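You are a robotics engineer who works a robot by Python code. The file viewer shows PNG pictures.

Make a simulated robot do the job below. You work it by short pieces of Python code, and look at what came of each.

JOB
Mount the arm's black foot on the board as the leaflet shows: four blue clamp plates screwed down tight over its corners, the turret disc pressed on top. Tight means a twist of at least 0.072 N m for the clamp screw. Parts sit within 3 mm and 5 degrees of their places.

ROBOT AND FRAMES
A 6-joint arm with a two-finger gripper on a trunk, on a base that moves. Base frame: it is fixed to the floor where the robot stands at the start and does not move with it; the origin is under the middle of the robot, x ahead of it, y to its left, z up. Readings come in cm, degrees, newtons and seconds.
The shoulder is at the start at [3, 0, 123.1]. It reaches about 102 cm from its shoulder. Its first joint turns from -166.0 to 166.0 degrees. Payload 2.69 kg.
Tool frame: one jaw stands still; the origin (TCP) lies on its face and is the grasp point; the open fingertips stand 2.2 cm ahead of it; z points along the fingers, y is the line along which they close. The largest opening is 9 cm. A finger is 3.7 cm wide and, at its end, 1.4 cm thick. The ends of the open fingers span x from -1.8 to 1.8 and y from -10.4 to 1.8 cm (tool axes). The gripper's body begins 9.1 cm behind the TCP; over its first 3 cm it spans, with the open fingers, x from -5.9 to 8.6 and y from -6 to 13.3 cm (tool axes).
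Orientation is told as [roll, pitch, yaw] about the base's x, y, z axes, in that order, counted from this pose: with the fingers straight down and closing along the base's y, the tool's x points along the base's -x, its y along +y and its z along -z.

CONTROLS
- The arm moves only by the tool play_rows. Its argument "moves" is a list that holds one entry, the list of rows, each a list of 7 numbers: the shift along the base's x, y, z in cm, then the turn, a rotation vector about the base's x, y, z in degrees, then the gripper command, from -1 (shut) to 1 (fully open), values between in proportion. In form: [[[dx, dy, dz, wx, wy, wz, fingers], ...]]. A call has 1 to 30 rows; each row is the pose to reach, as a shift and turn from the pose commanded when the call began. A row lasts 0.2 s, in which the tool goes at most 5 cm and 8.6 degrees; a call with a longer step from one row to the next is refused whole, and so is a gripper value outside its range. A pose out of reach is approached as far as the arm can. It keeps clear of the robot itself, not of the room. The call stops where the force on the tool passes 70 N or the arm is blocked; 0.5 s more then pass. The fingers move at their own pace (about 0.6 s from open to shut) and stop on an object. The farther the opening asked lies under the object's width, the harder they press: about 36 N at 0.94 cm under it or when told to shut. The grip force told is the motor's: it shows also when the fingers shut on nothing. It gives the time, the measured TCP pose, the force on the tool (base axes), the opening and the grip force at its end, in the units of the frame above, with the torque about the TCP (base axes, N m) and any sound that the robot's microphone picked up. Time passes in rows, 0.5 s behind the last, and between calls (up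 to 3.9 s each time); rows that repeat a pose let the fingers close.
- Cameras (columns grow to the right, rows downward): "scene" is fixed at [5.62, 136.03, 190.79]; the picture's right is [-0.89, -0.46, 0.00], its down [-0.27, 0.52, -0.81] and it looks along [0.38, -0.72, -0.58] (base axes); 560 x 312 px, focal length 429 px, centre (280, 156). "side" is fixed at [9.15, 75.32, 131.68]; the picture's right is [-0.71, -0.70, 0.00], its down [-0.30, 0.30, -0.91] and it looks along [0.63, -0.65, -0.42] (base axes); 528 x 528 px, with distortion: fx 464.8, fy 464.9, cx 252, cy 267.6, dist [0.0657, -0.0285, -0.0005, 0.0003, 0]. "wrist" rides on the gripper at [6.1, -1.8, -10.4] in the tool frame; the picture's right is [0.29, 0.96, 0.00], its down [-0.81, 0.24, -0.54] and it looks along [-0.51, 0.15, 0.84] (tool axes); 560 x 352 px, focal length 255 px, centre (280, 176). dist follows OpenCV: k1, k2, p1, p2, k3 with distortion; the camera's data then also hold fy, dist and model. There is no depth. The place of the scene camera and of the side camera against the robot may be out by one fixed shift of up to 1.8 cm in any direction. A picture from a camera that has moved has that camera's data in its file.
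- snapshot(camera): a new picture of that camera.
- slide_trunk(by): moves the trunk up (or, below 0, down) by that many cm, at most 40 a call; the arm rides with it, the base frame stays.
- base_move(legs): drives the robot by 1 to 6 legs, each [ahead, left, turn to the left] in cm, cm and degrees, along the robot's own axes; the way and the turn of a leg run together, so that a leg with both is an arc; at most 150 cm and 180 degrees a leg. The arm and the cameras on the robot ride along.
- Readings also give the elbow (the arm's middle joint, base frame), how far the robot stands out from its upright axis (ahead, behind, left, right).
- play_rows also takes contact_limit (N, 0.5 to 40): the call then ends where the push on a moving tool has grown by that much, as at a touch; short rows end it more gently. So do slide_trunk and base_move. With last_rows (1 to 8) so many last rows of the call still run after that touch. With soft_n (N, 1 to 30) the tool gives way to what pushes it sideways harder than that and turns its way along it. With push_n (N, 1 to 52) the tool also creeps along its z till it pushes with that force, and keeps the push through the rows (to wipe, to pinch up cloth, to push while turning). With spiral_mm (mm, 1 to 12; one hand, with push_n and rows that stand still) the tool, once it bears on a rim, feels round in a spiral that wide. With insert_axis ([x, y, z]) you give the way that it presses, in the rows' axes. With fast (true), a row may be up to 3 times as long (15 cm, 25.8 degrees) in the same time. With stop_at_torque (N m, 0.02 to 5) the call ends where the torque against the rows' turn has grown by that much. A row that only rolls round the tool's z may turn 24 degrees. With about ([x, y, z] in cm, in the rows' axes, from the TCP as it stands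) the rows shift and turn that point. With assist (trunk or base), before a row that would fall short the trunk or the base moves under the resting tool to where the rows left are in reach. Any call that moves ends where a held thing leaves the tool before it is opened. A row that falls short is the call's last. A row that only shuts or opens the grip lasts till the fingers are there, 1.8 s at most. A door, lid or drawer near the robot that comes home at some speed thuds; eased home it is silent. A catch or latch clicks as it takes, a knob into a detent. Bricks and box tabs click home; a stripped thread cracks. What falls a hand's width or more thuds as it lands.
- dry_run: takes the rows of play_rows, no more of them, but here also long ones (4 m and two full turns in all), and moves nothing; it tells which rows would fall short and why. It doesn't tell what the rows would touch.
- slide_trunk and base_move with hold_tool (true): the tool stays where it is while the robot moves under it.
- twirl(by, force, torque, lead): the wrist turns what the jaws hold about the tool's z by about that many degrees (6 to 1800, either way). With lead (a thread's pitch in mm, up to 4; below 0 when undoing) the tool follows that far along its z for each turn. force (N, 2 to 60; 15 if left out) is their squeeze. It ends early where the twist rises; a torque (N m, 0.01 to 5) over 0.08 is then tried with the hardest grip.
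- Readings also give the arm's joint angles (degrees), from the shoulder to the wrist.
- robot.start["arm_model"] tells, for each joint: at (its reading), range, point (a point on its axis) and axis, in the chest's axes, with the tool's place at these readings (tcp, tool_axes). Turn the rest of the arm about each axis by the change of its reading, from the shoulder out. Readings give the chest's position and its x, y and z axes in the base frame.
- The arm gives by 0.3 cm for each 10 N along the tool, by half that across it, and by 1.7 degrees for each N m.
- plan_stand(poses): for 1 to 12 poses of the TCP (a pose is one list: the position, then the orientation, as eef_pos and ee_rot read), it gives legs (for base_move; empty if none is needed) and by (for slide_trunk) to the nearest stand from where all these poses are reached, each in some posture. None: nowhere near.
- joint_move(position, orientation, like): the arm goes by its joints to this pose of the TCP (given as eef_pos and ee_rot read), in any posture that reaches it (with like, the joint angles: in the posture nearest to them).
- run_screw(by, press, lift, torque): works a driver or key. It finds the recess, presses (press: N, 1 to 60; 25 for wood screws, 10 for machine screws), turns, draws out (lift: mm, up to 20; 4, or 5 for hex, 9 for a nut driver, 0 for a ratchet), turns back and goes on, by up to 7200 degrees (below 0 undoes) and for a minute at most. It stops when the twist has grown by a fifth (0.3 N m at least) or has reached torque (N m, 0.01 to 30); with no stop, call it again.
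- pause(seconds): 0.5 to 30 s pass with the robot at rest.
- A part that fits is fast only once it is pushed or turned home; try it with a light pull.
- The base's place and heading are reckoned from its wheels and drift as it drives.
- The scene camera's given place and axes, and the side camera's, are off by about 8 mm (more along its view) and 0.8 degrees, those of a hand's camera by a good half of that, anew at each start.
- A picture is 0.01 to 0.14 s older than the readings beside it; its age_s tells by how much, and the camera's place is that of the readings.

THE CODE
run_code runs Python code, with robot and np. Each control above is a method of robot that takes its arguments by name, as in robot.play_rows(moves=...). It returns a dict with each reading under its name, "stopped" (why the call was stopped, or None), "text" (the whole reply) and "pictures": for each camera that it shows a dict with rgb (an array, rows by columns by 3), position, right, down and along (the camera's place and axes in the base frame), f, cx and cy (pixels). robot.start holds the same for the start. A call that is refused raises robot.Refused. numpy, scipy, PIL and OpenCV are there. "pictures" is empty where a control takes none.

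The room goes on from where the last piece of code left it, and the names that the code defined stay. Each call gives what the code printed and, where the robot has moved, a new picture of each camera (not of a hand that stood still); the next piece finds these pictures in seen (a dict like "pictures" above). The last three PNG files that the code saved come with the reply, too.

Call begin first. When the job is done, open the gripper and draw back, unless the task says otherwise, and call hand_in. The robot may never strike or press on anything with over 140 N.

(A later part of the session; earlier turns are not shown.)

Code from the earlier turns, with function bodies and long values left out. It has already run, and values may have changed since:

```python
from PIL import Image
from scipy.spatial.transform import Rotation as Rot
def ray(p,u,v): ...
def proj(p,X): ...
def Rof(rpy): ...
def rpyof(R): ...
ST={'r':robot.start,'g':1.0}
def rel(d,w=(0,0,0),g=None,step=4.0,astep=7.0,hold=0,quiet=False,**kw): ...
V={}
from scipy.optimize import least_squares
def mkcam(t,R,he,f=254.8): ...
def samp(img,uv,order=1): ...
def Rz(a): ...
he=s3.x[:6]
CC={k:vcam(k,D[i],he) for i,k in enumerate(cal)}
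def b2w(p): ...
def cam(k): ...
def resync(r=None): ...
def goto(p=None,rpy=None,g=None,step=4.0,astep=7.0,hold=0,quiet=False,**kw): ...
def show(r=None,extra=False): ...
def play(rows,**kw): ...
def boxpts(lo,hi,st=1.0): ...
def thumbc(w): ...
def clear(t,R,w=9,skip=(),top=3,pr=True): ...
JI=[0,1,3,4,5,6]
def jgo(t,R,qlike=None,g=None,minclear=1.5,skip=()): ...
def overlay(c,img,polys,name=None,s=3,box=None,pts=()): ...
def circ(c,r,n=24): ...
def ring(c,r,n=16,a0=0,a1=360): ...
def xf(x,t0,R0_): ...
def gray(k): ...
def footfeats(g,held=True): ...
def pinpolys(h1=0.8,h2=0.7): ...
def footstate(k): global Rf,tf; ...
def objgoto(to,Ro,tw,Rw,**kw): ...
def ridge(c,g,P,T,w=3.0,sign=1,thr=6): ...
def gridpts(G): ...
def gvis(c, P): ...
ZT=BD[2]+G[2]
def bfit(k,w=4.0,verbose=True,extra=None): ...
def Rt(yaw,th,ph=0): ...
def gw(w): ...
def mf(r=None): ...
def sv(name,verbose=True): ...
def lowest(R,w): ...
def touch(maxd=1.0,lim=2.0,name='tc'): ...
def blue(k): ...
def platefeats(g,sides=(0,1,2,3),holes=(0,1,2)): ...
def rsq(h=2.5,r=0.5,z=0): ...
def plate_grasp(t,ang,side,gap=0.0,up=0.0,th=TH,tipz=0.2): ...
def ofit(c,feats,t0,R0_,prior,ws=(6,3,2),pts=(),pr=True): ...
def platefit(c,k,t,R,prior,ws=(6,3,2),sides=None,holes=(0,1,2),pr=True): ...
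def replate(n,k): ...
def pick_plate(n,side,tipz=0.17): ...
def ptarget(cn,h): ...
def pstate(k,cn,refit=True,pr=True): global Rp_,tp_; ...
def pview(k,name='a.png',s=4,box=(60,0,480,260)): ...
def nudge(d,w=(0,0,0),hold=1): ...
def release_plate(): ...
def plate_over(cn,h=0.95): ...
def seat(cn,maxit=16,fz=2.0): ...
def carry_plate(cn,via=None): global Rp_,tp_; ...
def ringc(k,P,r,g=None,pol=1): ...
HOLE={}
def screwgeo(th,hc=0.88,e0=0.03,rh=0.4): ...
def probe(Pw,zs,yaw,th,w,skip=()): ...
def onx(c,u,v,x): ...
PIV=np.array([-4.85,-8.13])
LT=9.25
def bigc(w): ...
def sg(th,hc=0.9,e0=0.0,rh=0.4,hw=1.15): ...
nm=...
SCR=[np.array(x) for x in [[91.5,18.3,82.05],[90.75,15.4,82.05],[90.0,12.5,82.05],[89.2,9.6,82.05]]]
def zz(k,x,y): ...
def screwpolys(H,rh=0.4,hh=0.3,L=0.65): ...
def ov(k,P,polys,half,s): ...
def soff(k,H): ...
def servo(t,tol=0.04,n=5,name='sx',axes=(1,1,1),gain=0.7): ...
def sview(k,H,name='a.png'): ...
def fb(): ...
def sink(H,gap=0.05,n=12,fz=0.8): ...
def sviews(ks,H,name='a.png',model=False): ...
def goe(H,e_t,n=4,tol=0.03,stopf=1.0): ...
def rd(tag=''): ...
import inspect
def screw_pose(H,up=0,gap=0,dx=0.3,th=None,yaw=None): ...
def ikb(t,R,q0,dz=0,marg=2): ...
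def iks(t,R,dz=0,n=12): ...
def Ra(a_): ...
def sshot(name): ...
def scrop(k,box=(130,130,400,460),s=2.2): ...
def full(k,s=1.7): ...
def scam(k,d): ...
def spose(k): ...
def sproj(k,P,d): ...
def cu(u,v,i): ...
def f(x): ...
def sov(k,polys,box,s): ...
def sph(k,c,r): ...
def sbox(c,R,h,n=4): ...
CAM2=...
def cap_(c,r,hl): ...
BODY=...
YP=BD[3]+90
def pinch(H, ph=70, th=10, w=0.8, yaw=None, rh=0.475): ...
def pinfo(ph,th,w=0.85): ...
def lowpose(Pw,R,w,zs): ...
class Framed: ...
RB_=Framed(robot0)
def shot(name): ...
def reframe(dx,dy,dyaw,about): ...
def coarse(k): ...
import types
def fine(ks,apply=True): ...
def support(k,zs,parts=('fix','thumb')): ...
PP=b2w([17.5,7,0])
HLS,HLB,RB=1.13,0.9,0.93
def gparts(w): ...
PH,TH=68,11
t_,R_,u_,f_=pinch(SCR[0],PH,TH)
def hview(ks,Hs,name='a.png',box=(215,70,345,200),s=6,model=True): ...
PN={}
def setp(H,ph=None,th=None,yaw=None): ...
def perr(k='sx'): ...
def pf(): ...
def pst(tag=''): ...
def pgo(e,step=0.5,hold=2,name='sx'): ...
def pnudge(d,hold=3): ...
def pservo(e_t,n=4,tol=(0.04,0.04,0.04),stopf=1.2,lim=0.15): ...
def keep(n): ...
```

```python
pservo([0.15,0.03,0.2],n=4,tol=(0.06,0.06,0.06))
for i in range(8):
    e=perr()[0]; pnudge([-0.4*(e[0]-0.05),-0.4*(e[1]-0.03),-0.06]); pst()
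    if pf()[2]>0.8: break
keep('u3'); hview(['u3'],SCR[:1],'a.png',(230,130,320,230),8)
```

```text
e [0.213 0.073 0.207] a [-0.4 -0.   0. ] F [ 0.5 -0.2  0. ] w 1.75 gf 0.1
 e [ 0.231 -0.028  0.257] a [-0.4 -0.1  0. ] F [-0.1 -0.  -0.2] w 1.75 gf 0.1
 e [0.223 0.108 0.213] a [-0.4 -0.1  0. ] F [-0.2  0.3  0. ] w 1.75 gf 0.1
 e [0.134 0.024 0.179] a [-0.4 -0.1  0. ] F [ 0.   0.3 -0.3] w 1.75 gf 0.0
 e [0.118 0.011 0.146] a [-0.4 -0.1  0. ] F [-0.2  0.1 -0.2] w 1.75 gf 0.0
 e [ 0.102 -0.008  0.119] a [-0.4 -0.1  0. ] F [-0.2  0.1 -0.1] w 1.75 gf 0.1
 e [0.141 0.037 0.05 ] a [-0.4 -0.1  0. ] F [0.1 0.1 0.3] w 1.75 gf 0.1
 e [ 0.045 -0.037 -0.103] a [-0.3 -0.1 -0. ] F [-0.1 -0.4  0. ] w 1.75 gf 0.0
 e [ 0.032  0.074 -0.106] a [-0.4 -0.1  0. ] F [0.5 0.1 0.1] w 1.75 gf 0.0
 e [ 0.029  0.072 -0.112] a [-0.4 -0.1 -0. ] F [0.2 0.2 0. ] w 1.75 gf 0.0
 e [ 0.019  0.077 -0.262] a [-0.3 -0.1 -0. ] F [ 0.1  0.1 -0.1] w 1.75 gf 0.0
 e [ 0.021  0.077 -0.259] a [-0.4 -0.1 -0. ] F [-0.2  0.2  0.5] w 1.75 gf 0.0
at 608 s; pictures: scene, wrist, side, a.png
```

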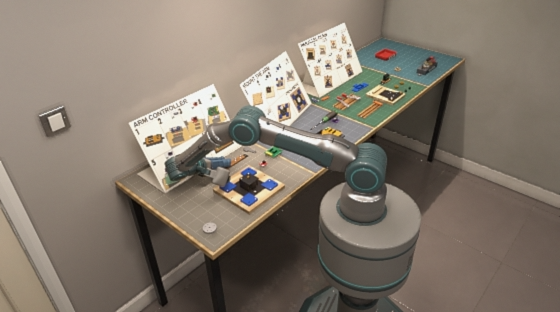

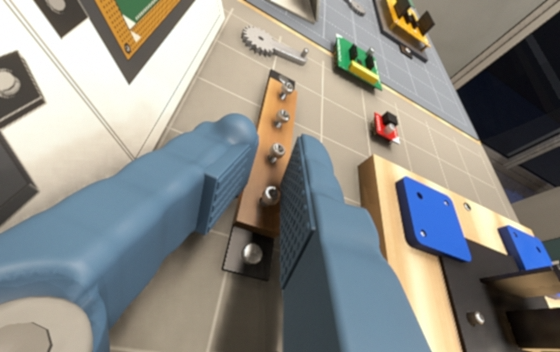

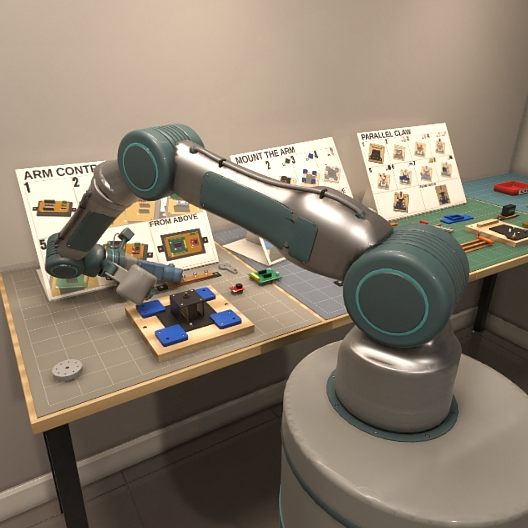

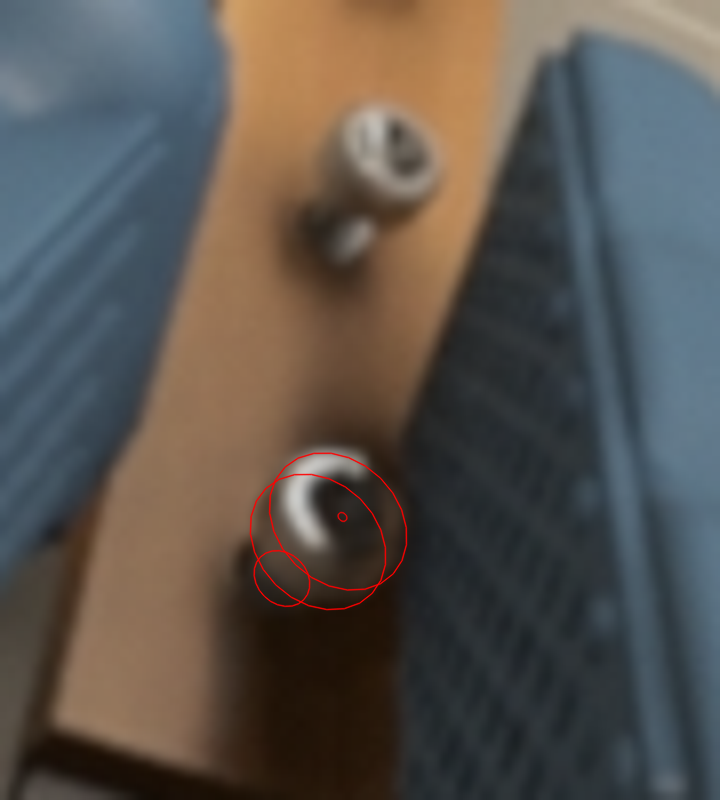

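```python
def pgrip(w,hold=5):
    play([[0,0,0,0,0,0,gw(w)]]*hold); sv('sx',False); pst('cmd %.2f'%w)
pservo([0.0,0.05,-0.15],n=3,tol=(0.04,0.06,0.04))
pgrip(1.15); keep('u4'); pgrip(0.78); keep('u5')
hview(['u4','u5'],SCR[:1],'a.png',(235,150,305,230),9,False)
```

```text
e [ 0.07   0.119 -0.173] a [-0.4 -0.1  0. ] F [ 0.3 -0.1 -0.3] w 1.75 gf 0.1
 e [ 0.049 -0.039 -0.111] a [-0.4 -0.1  0. ] F [-0.  -0.2 -0.4] w 1.75 gf 0.1
 e [ 0.042  0.093 -0.141] a [-0.4 -0.1  0. ] F [-0.1  0.1 -0. ] w 1.75 gf 0.0
cmd 1.15 e [-0.     0.073 -0.161] a [-0.3 -0.1 -0. ] F [ 0.1  0.  -0.1] w 1.15 gf 0.0
cmd 0.78 e [-0.039  0.056 -0.085] a [-0.3 -0.1 -0.1] F [-0.7 -0.1  0. ] w 0.8 gf 3.8
at 614 s; pictures: scene, wrist, side, a.png
```

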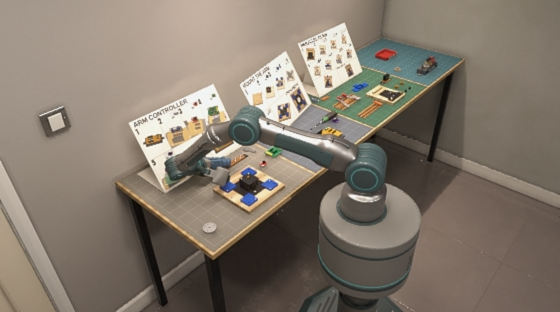

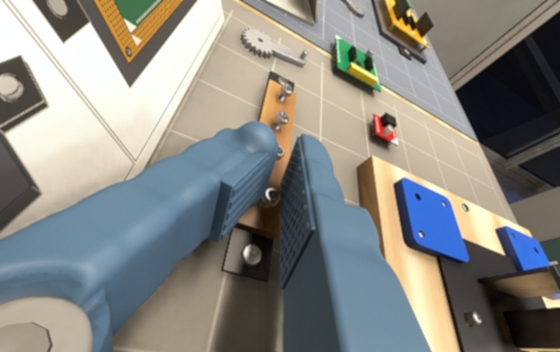

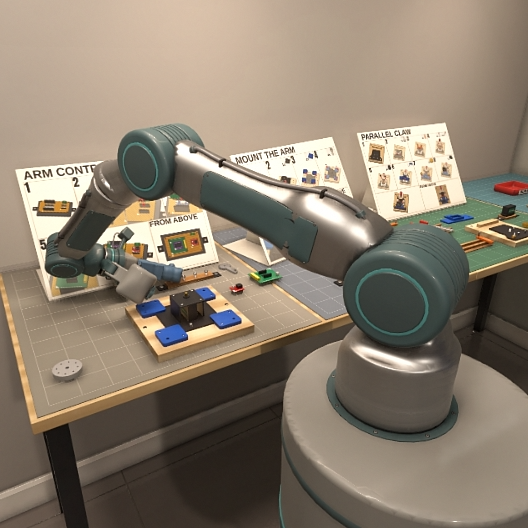

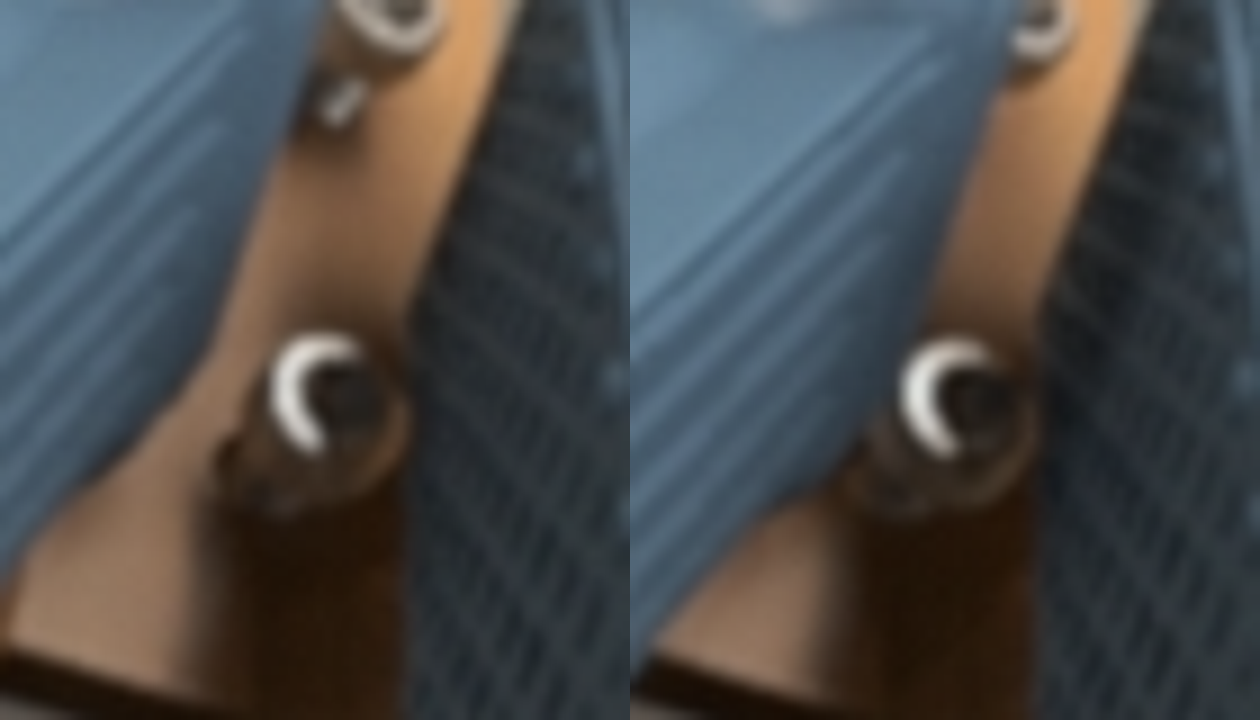

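```python
pnudge([0,0,0.2]); pst(); keep('u6'); pnudge([0,0,0.2]); pst(); keep('u7')
r=RB_.pause(seconds=5); ST['r']=r; sv('sx',False); pst(); keep('u8')
hview(['u5','u6','u7','u8'],SCR[:1],'a.png',(245,170,295,225),9,False)
```

```text
e [-0.056  0.038 -0.02 ] a [-0.3 -0.2 -0.1] F [-0.1 -0.3  0.2] w 0.8 gf 3.7
 e [-0.021  0.072  0.175] a [-0.3 -0.2 -0. ] F [-0.1 -0.2 -0.1] w 0.8 gf 3.7
 e [-0.025  0.067  0.171] a [-0.2 -0.2 -0. ] F [-0.1  0.1 -0. ] w 0.8 gf 3.9
at 621 s; pictures: scene, wrist, side, a.png
```

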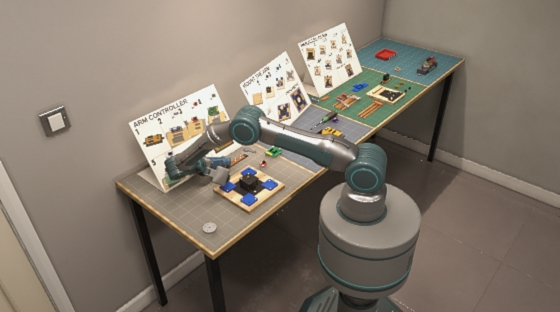

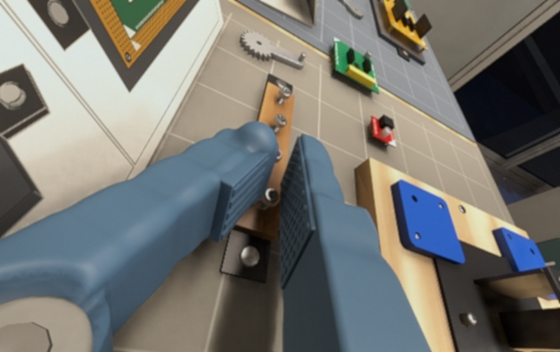

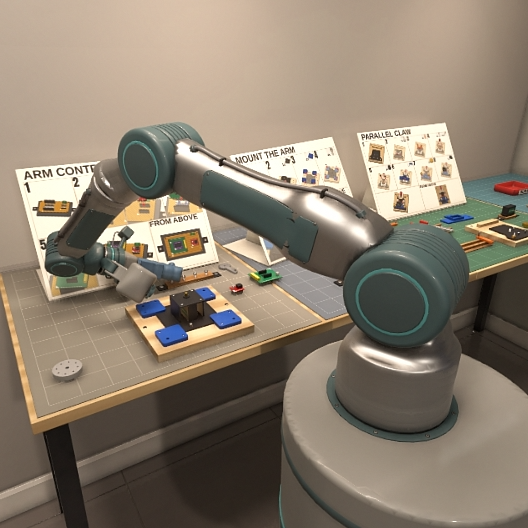

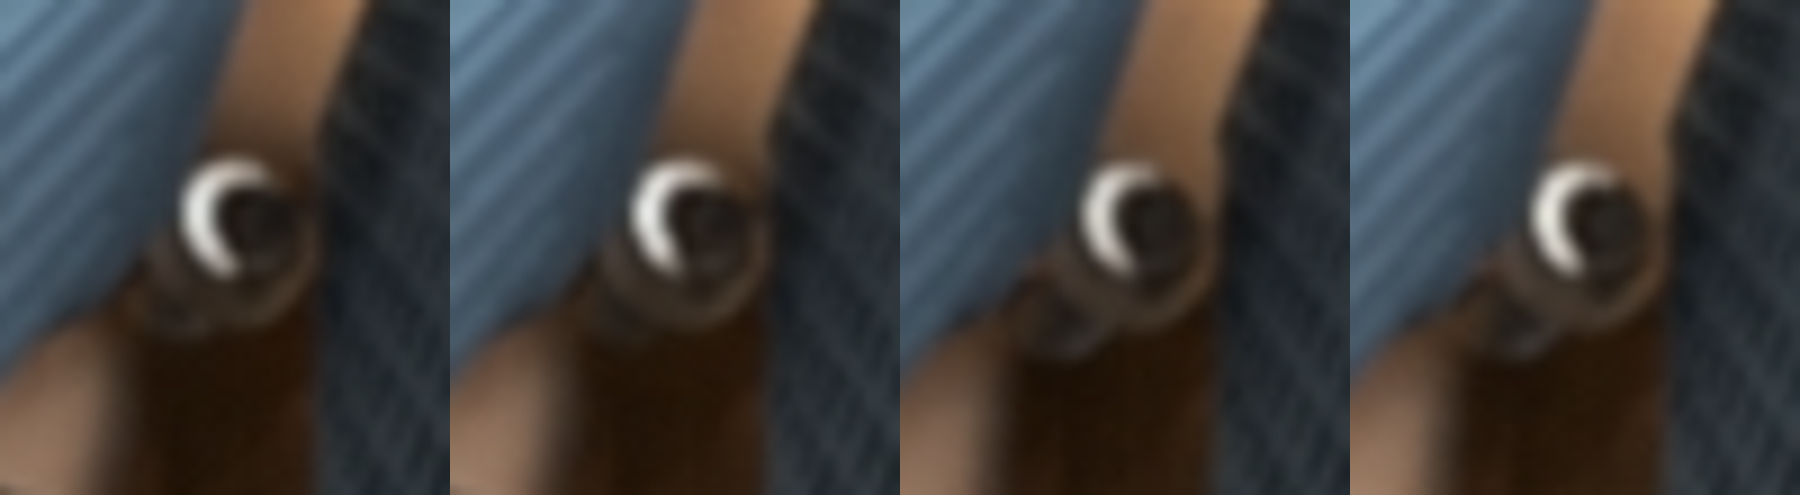

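```python
r=RB_.pause(seconds=15); ST['r']=r; sv('sx',False); pst(); keep('u9')
for i in range(4):
    e=perr()[0]; pnudge([-0.3*(e[0]+0.03),-0.3*(e[1]-0.05),0.17]); pst(); keep('v%d'%i)
def enh(ks,box=(240,175,295,235),s=7,g=0.55,polys=None,name='a.png'):
    ims=[]
    for k in ks:
        im=(255*(V[k]['rgb']/255.)**g).astype(np.uint8); ims.append(overlay(cam(k),im,polys(k) if polys else [],None,s,box))
    Image.fromarray(np.hstack(ims)).save(name)
enh(['u9','v0','v1','v2','v3'])
```

```text
e [-0.023  0.062  0.178] a [-0.3 -0.2 -0. ] F [-0.  0. -0.] w 0.8 gf 4.1
 e [0.006 0.119 0.301] a [-0.3 -0.2 -0. ] F [-0.6 -0.2 -0.2] w 0.8 gf 4.1
 e [ 0.03  -0.005  0.513] a [-0.3 -0.2 -0. ] F [-0.5  0.1 -0.1] w 0.8 gf 3.8
 e [-0.066 -0.068  0.655] a [-0.2 -0.2 -0. ] F [-0.  -0.1  0.1] w 0.8 gf 3.6
 e [-0.032 -0.007  0.84 ] a [-0.2 -0.1  0. ] F [ 0.5 -0.  -0.5] w 0.8 gf 3.6
at 639 s; pictures: scene, wrist, side, a.png
```

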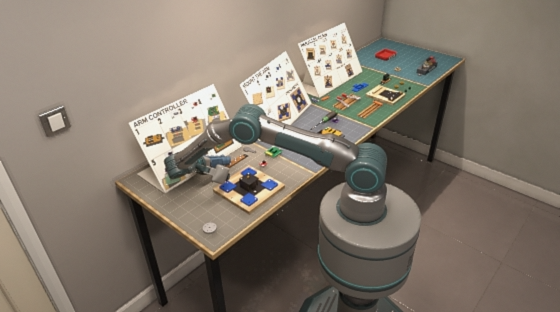

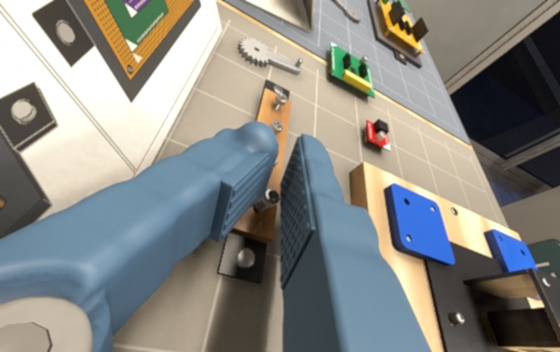

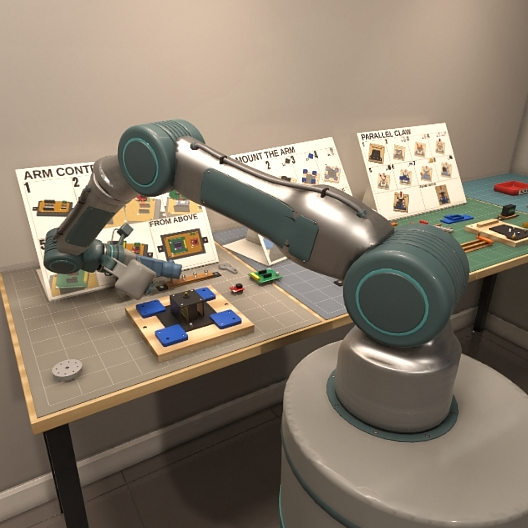

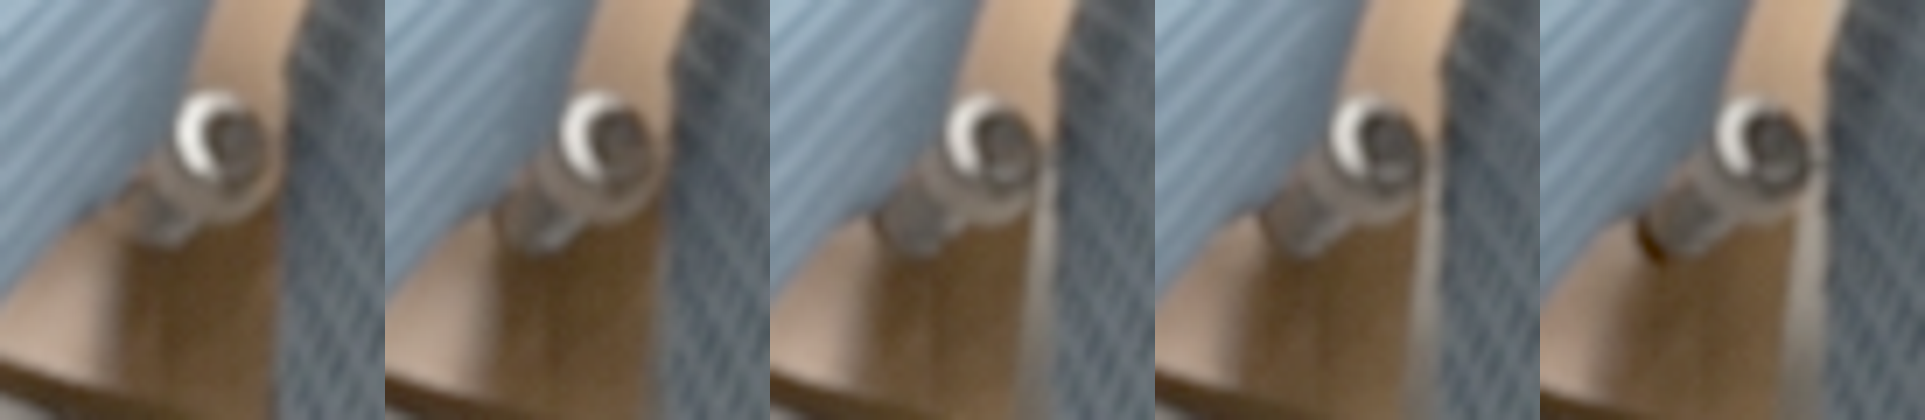

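```python
pnudge([0,0,0.5]); pst(); keep('v4'); rel([0,0,4.0],step=0.7,quiet=True,hold=1); sv('sx',False); pst(); keep('v5')
def place_pose(cn,dyaw,tip,R0,up=0):
    R=Rz(dyaw)@R0; return HOLE[cn]+[0,0,up]-R@tip,R
k='v2'; TIP=V[k]['Rt'].T@(SCR[0]-[0,0,0.93]-V[k]['t']); print('tip guess',TIP)
for cn,dys in (('NL',(0,15,30,45)),('FL',(0,15,30)),('NR',(30,45,60,150,165,180)),('FR',(-30,-45,120,135,150,165))):
    for dy in dys:
        t_,R_=place_pose(cn,dy,TIP,PN['R'],-0.4); q_,e_=ikb(t_,R_,[-10,60,0,100,-60-dy*0.7,80,-50]); print(cn,dy,q_[JI].round(0),round(e_,2),end=' '); clear(t_,R_,1.3,skip=('p'+cn,),top=2)
enh(['v3','v4','v5'],s=9)
```

```text
e [-0.013  0.017  1.378] a [-0.3 -0.1  0. ] F [0.1 0.1 0.4] w 0.8 gf 4.4
 e [-0.034 -0.011  5.394] a [-0.4 -0.1  0. ] F [-0.8 -0.3 -0.1] w 0.8 gf 3.1
tip guess [-2.775 -0.684  1.245]
NL 0 [-32.  54.  98. -35.  91. -28.] 0.0 clear [(1.07, 'fix', 'board'), (1.12, 'thumb', 'board')]
NL 15 [-37.  51. 106. -45.  84. -29.] 0.0 clear [(1.07, 'fix', 'board'), (1.12, 'thumb', 'board')]
NL 30 [-41.  49. 115. -56.  77. -26.] 0.0 clear [(1.07, 'fix', 'board'), (1.12, 'thumb', 'board')]
NL 45 [-44.  46. 124. -69.  72. -21.] 0.0 clear [(1.07, 'fix', 'board'), (1.12, 'thumb', 'board')]
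FL 0 [-23.  64.  73. -44.  99. -42.] 0.0 clear [(1.06, 'fix', 'board'), (1.11, 'thumb', 'board')]
FL 15 [-27.  59.  85. -53.  89. -42.] 0.0 clear [(1.06, 'fix', 'board'), (1.11, 'thumb', 'board')]
FL 30 [-29.  55.  97. -64.  79. -39.] 0.0 clear [(1.06, 'fix', 'board'), (1.11, 'thumb', 'board')]
NR 30 [-28.  44. 133. -71.  69. -14.] 0.0 clear [(0.96, 'thumb', 'foot'), (1.07, 'fix', 'board')]
NR 45 [-30.  44. 142. -88.  68.  -6.] 0.0 clear [(1.07, 'fix', 'board'), (1.12, 'thumb', 'board')]
NR 60 [-31.  46. 145. -98.  72.  -2.] 2.18 clear [(1.07, 'fix', 'board'), (1.12, 'thumb', 'board')]
NR 150 [ -10.   69.  145. -162.  113.  -15.] 18.41 clear [(1.07, 'fix', 'board'), (1.12, 'thumb', 'board')]
NR 165 [ -12.   70.  145. -162.  113.  -20.] 21.71 clear [(1.07, 'fix', 'board'), (1.12, 'thumb', 'board')]
NR 180 [ -14.   71.  145. -162.  113.  -25.] 25.16 clear [(1.07, 'fix', 'board'), (1.12, 'thumb', 'board')]
FR -30 [ -6.  65.  71. -34. 105. -36.] 0.0 clear [(1.06, 'fix', 'board'), (1.11, 'thumb', 'board')]
FR -45 [ -1.  69.  62. -25. 113. -31.] 0.05 clear [(-3.03, 'wrist', 'leafL'), (1.06, 'fix', 'board')]
FR 120 [  -2.   42.  145. -162.   74.  -20.] 8.14 clear [(1.06, 'fix', 'board'), (1.11, 'thumb', 'board')]
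FR 135 [  -2.   39.  145. -162.   66.  -28.] 12.04 clear [(1.06, 'fix', 'board'), (1.11, 'thumb', 'board')]
FR 150 [   0.   28.  140. -162.   35.  -49.] 15.63 clear [(1.06, 'fix', 'board'), (1.11, 'thumb', 'board')]
FR 165 [  35.   48.  116. -100.  -69. -170.] 1.25 clear [(1.06, 'fix', 'board'), (1.11, 'thumb', 'board')]
at 642 s; pictures: scene, wrist, side, a.png
```

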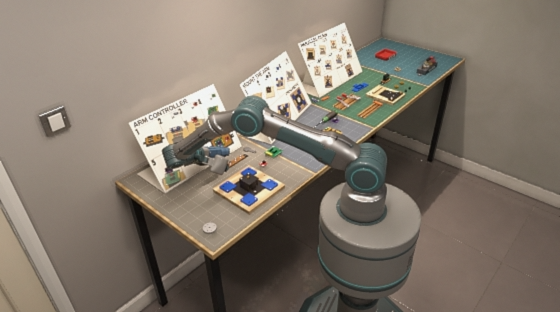

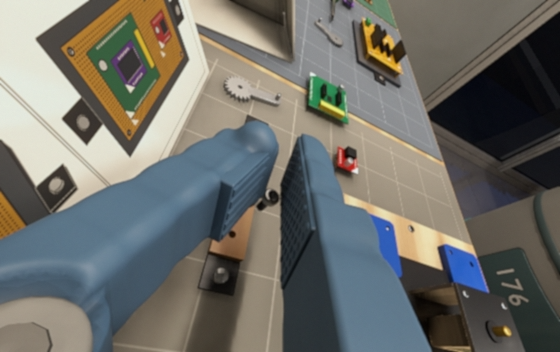

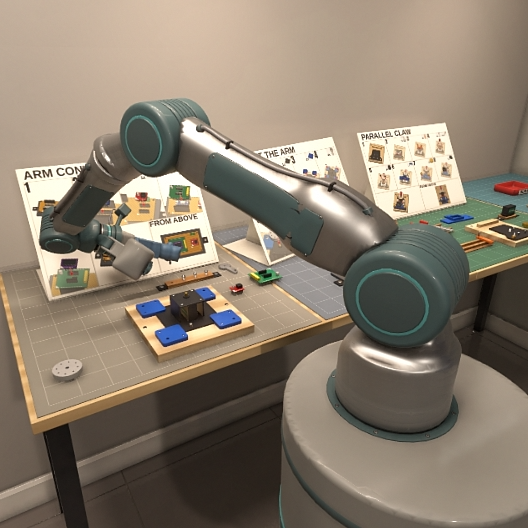

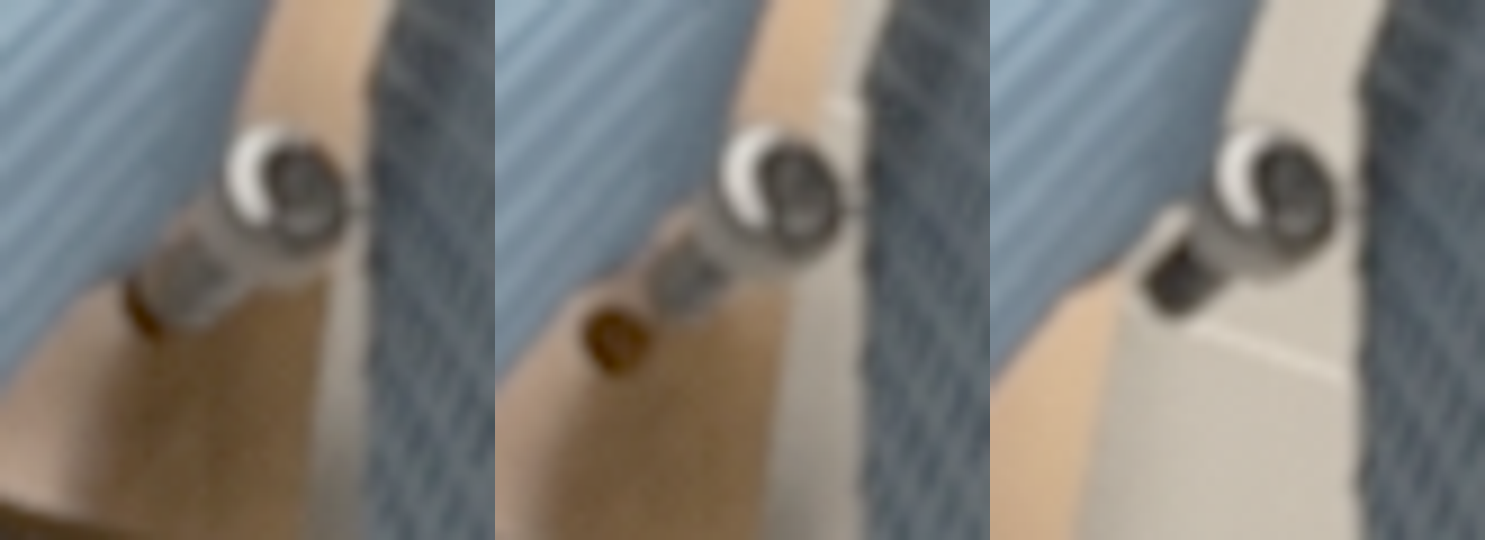

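```python
R0=PN['R'].copy()
HT=V['u5']['Rt'].T@(SCR[0]+0.03*PN['B'][0]+0.03*PN['B'][1]-V['u5']['t']); print(HT,TIP,np.linalg.norm(HT-TIP))
t_,R_=place_pose('NL',15,TIP,R0,0)
rel([0,0,3],step=1,quiet=True)
mid=t_+[0,0,7]; print(ST['cp'],mid,min(clear(ST['cp']+(mid-ST['cp'])*s,R_,0.8,pr=False) for s in np.linspace(0,1,10)))
goto(mid,R_,step=1.5,astep=3,quiet=True); goto(t_+[0,0,2.0],R_,step=1,quiet=True,hold=2); sv('w0'); show()
def circ3(c,a,r,n=40):
    a=a/np.linalg.norm(a); e1=np.cross(a,[0,1,0.]); e1/=np.linalg.norm(e1); e2=np.cross(a,e1); an=np.linspace(0,2*np.pi,n); return c+r*(np.cos(an)[:,None]*e1+np.sin(an)[:,None]*e2)
def smodel(ht,tip):
    a=(tip-ht)/np.linalg.norm(tip-ht); return [circ3(ht,a,0.425),circ3(ht+0.5*a,a,0.425),circ3(ht+0.5*a,a,0.24),circ3(tip,a,0.24)]
def spolys(k): return [V[k]['t']+P@V[k]['Rt'].T for P in smodel(HT,TIP)]
enh(['v5','w0'],box=(245,180,290,220),s=18,polys=spolys); enh(['v5','w0'],box=(245,180,290,220),s=18,name='b.png')
```

```text
[-1.295 -0.356  0.539] [-2.775 -0.684  1.245] 1.6724770824299748
[91.421 18.426 91.996] [70.551 34.891 92.88 ] 3.44
bfit w0 [0. 0. 0. 0. 0. 0.] n 0 0 mad 0.0 true-cmd [ 1.661 -2.349  2.694] [-25.79   26.561  35.776]
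t 648.1 pos [70.598, 34.75, 87.83] rot [27.6, 65.5, 115.237] F [-0.2, 0.2, -0.1] T [-0.04, -0.02, -0.02] w 0.8 gf 3.3 stop None
   | mean force: [-0.13, 0.58, -0.33]
at 648 s; pictures: scene, wrist, side, a.png, b.png
```

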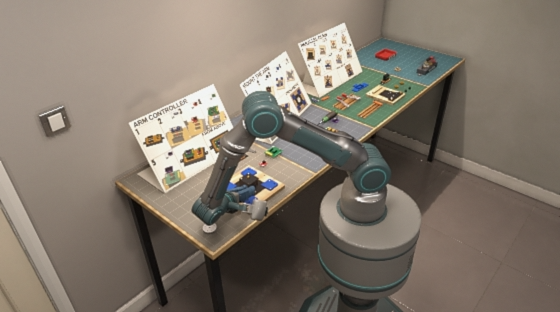

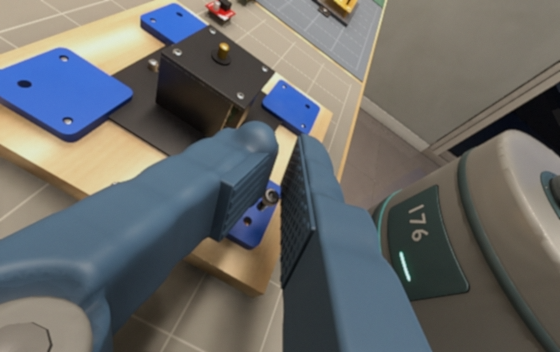

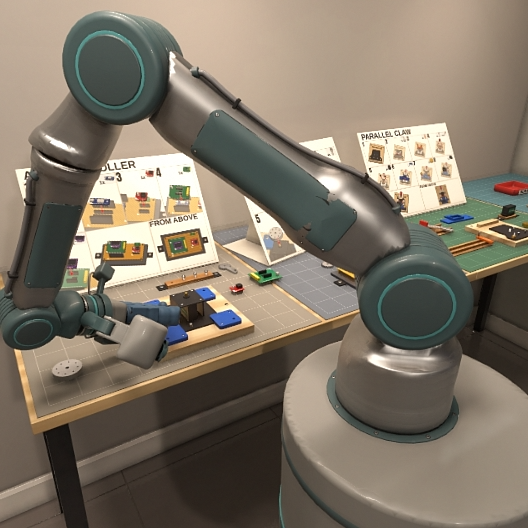

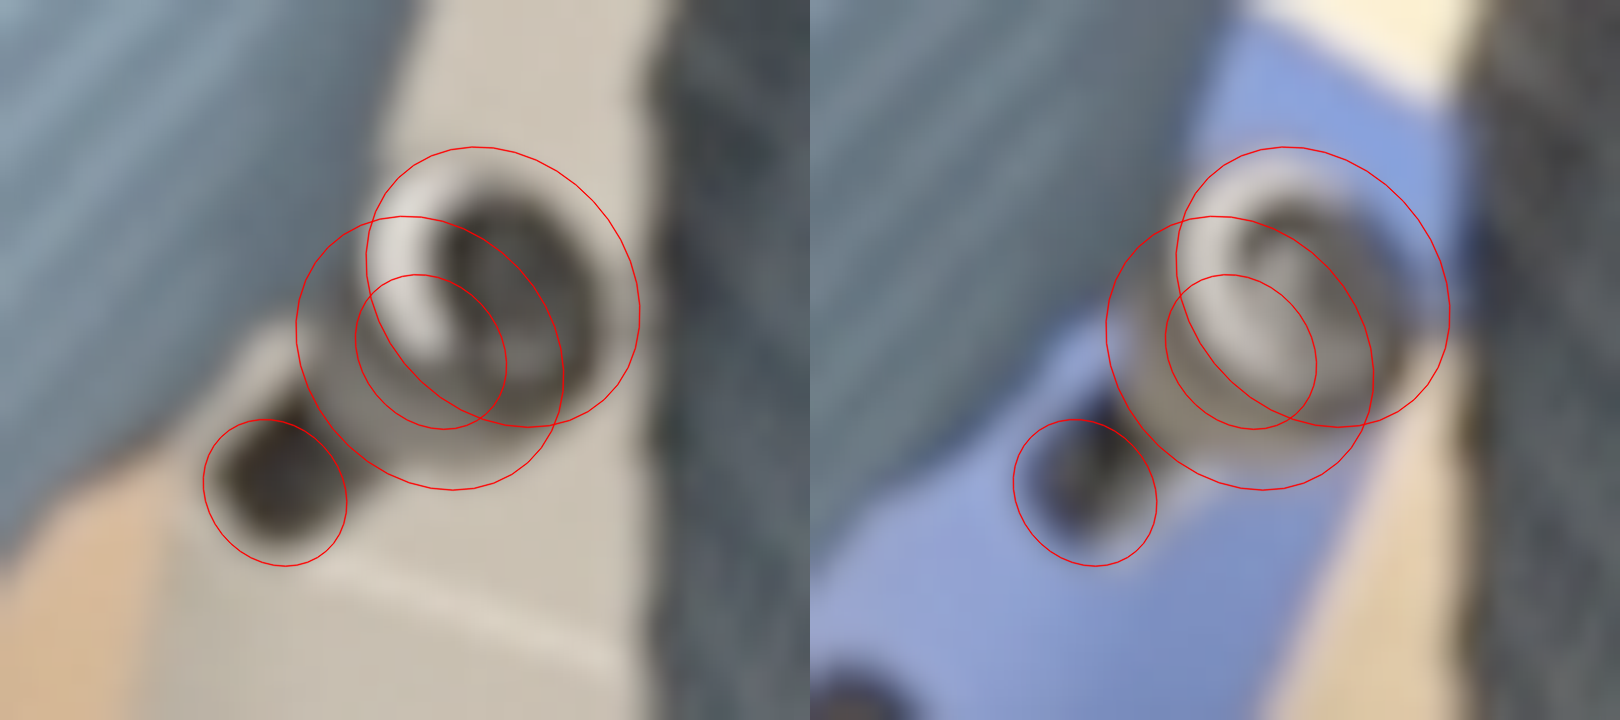

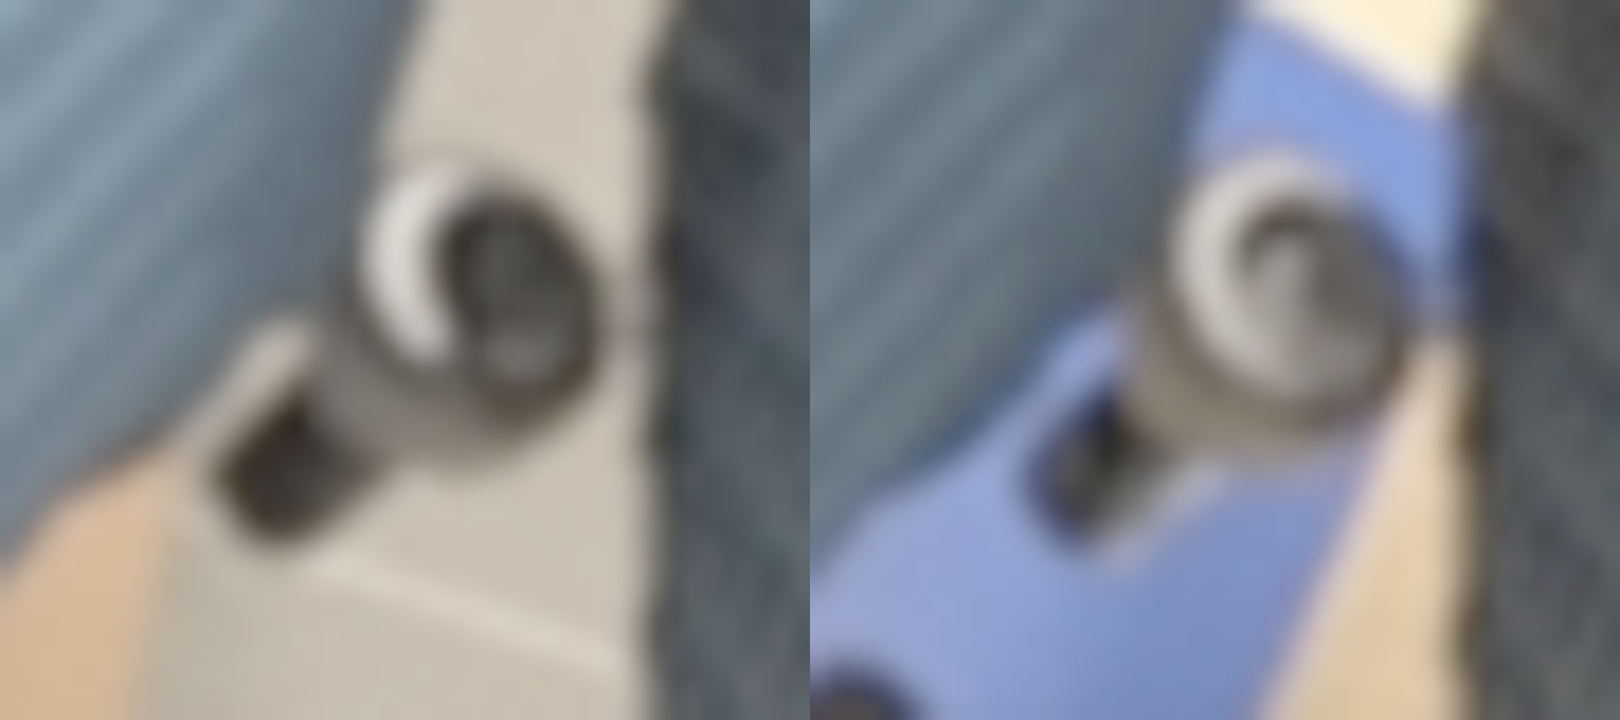

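```python
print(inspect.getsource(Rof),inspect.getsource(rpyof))
RP0=R0.copy(); R0=np.diag([-1.,1,-1]); print(Rof([0,0,0]),abs(Rt(YP,TH,PH)-RP0).max())
resync(); sv('w0'); print(ST['cp'],rpyof(ST['cR']))
used=set()
for n_,f_ in list(globals().items()):
    if isinstance(f_,types.FunctionType) and f_.__globals__ is globals():
        def nm(c):
            s=set(c.co_names)
            for x in c.co_consts:
                if isinstance(x,types.CodeType): s|=nm(x)
            return s
        used|={x for x in nm(f_.__code__) if x in globals() and not isinstance(globals()[x],(types.FunctionType,types.ModuleType,type))}
print(sorted(used))
```

```text
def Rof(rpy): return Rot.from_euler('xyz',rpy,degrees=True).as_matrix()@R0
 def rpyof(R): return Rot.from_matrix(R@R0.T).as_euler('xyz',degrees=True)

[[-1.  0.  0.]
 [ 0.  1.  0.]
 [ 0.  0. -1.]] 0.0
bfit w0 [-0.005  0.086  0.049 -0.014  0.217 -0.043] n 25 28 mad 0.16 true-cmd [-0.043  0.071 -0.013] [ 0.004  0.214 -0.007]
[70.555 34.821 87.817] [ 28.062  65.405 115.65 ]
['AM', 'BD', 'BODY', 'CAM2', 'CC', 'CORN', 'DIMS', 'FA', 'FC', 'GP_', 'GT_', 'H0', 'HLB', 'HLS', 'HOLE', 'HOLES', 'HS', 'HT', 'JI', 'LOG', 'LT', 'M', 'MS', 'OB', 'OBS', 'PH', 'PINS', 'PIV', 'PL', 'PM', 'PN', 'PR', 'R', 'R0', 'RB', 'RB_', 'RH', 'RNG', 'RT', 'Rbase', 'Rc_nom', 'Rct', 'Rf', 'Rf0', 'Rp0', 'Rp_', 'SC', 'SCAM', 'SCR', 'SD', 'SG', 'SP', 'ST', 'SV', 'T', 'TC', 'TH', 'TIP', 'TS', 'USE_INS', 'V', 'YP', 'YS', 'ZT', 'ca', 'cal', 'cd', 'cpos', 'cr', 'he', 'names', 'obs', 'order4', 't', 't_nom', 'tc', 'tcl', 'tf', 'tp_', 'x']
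at 648 s; pictures: none, as the robot has not moved
```

```python
def smodel(ht,tip):
    a=(tip-ht)/np.linalg.norm(tip-ht); return [circ3(ht,a,0.39),circ3(ht+0.42*a,a,0.39),circ3(ht+0.42*a,a,0.2),circ3(tip,a,0.2)]
def toolcam(): return mkcam(np.zeros(3),np.eye(3),he)
def shift_px(P,du,dv,up):
    c=toolcam(); u=proj(c,P)[0]; o,d=ray(c,u[0]+du,u[1]+dv); return o+d*((P-o)@up)/(d@up)
UP=RP0.T@[0,0,1.]
HT=shift_px(HT,-22/18,2/18,UP); TIP=shift_px(TIP,3/18,-6/18,UP); print(HT,TIP,'axis in pick frame',PN['B']@RP0@(HT-TIP))
def holefit(k,P,r=0.27,pr=True):
    img=V[k]['rgb'].astype(float); c=cam(k); g=img[...,2]
    an=np.linspace(0,2*np.pi,48,endpoint=False); d=np.c_[np.cos(an),np.sin(an),0*an]; P=np.array(P,float).copy(); P0=P.copy()
    for it in range(3):
        rr=np.linspace(r-0.16,r+0.16,33); pts=[]
        for di in d:
            v=samp(g,proj(c,P+rr[:,None]*di),3); lo,hi=v[:6].mean(),v[-6:].mean()
            if hi-lo<25: continue
            j=np.where((v[:-1]<(lo+hi)/2)&(v[1:]>=(lo+hi)/2))[0]
            if len(j): j=j[-1]; pts.append(P+di*(rr[j]+((lo+hi)/2-v[j])/(v[j+1]-v[j])*0.01))
        pts=np.array(pts); s=least_squares(lambda x:(np.hypot(*(pts[:,:2]-x[:2]).T)-x[2])/0.01,[*P[:2],r],loss='cauchy'); P[:2]=s.x[:2]
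    if pr: print('hole',k,'offset',(P-P0)[:2].round(3),'r',s.x[2].round(3),'n',len(pts),'mad',np.median(abs(s.fun)).round(2))
    return P
def tipw(k='sx'): return V[k]['t']+V[k]['Rt']@TIP
holefit('w0',HOLE['NL']); print(tipw('w0')-HOLE['NL'])
t_,R_=place_pose('NL',15,TIP,RP0,0)
goto(t_+[0,0,1.3],R_,step=0.3,quiet=True,hold=2); sv('w1'); h1=holefit('w1',HOLE['NL']); print(tipw('w1')-HOLE['NL'])
goto(t_+[0,0,0.85],R_,step=0.2,quiet=True,hold=2); sv('w2'); h2=holefit('w2',HOLE['NL']); print(tipw('w2')-HOLE['NL'])
enh(['w1','w2'],box=(235,180,290,230),s=15,polys=lambda k:spolys(k)+[circ(HOLE['NL'],0.27)])
```

```text
[-1.296 -0.419  0.505] [-2.768 -0.678  1.267] axis in pick frame [-0.061 -0.155  1.669]
hole w0 offset [-0.011 -0.018] r 0.253 n 48 mad 0.21
[-0.018 -0.094  1.936]
bfit w1 [ 0.03   0.026  0.054 -0.038  0.187 -0.108] n 25 23 mad 0.13 true-cmd [0.006 0.014 0.049] [-0.22  -0.352 -0.117]
hole w1 offset [-0.017 -0.012] r 0.252 n 48 mad 0.35
[0.025 0.001 1.35 ]
bfit w2 [ 0.049  0.042 -0.023 -0.005  0.158  0.005] n 20 23 mad 0.11 true-cmd [-0.027  0.039 -0.002] [ 0.19  -0.075 -0.125]
hole w2 offset [-0.024 -0.009] r 0.245 n 45 mad 1.01
[-0.023  0.049  0.848]
at 650 s; pictures: scene, wrist, side, a.png
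```

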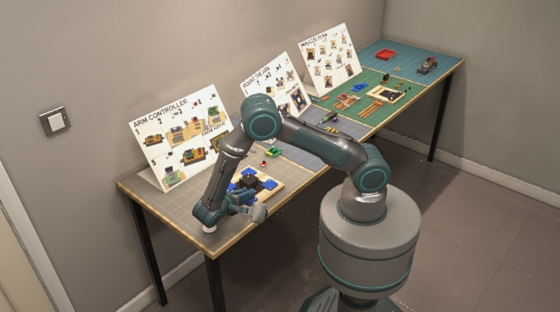

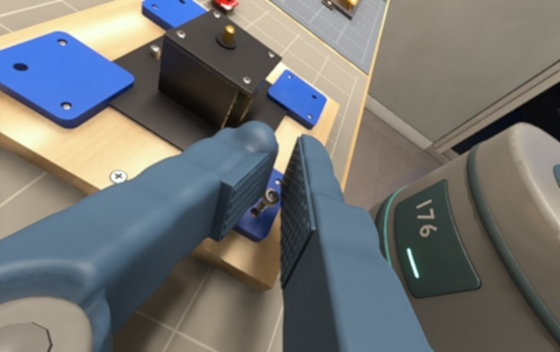

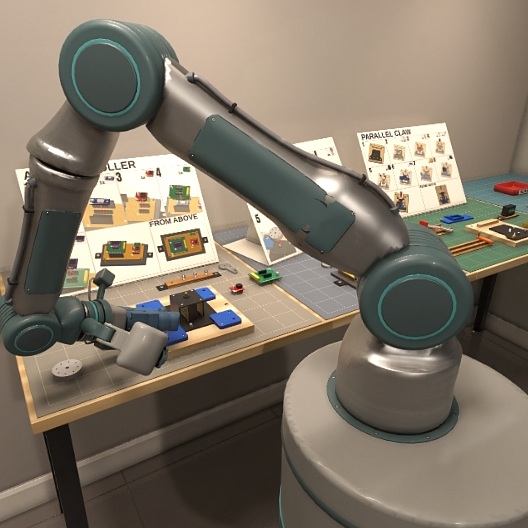

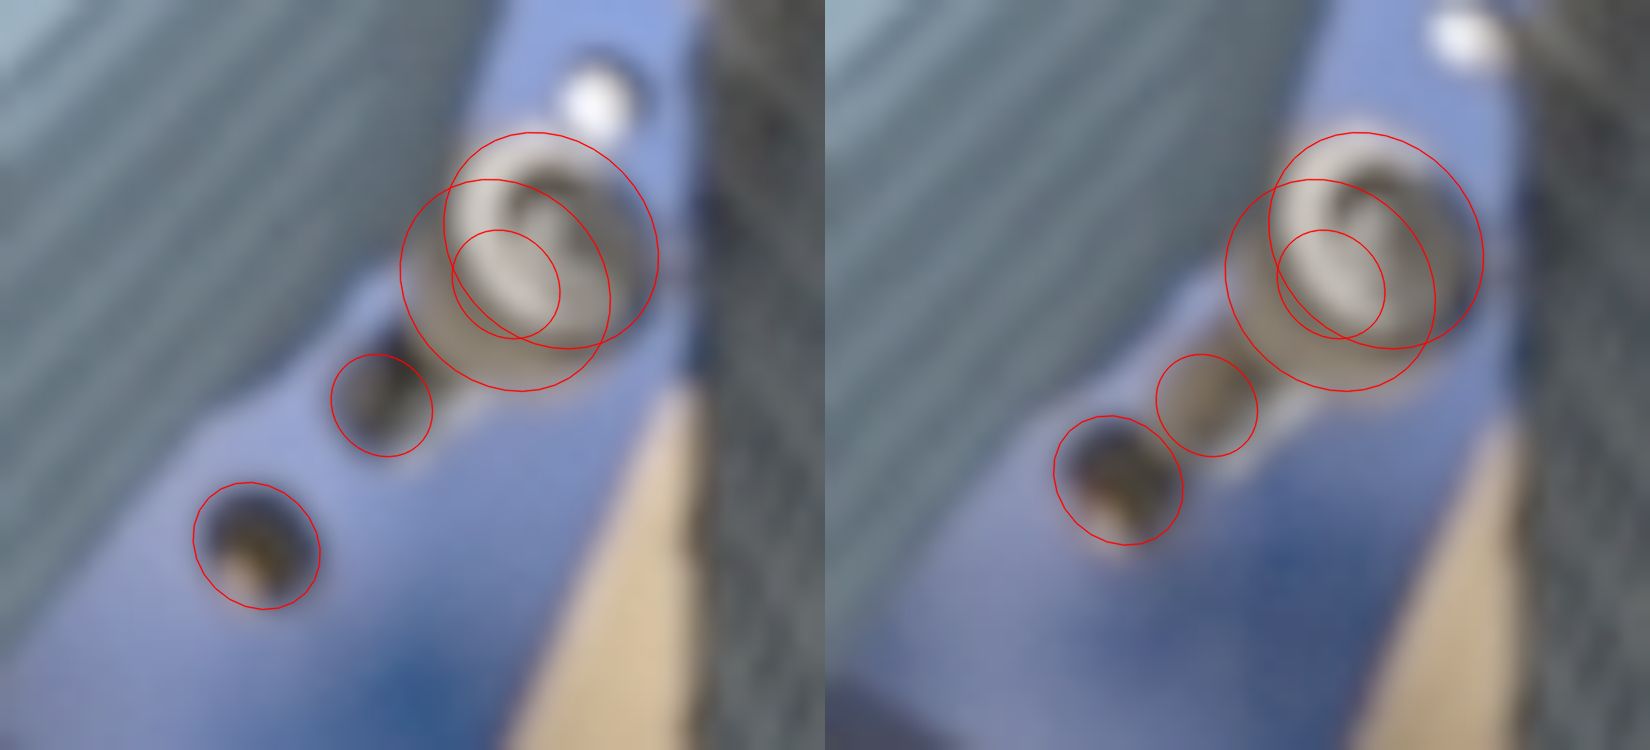

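```python
def bluev(ks,box=(238,183,288,225),s=14,polys=None,name='a.png'):
    ims=[]
    for k in ks:
        im=V[k]['rgb'].astype(float); b=(im[...,2]-im[...,0])/(im.sum(-1)/3+20); im=np.repeat(np.clip((b+0.25)*190,0,255)[...,None],3,-1).astype(np.uint8)
        ims.append(overlay(cam(k),im,polys(k) if polys else [],None,s,box))
    Image.fromarray(np.hstack(ims)).save(name)
def smodel(ht,tip):
    a=(tip-ht)/np.linalg.norm(tip-ht); return [circ3(ht,a,0.42),circ3(ht+0.48*a,a,0.42),circ3(ht+0.48*a,a,0.235),circ3(tip,a,0.235)]
bluev(['w0','w1','w2'],s=12,polys=lambda k:spolys(k)+[circ(HOLE['NL'],0.27)]); bluev(['w0','w1','w2'],s=12,name='b.png')
```

```text
at 650 s; pictures: a.png, b.png
```

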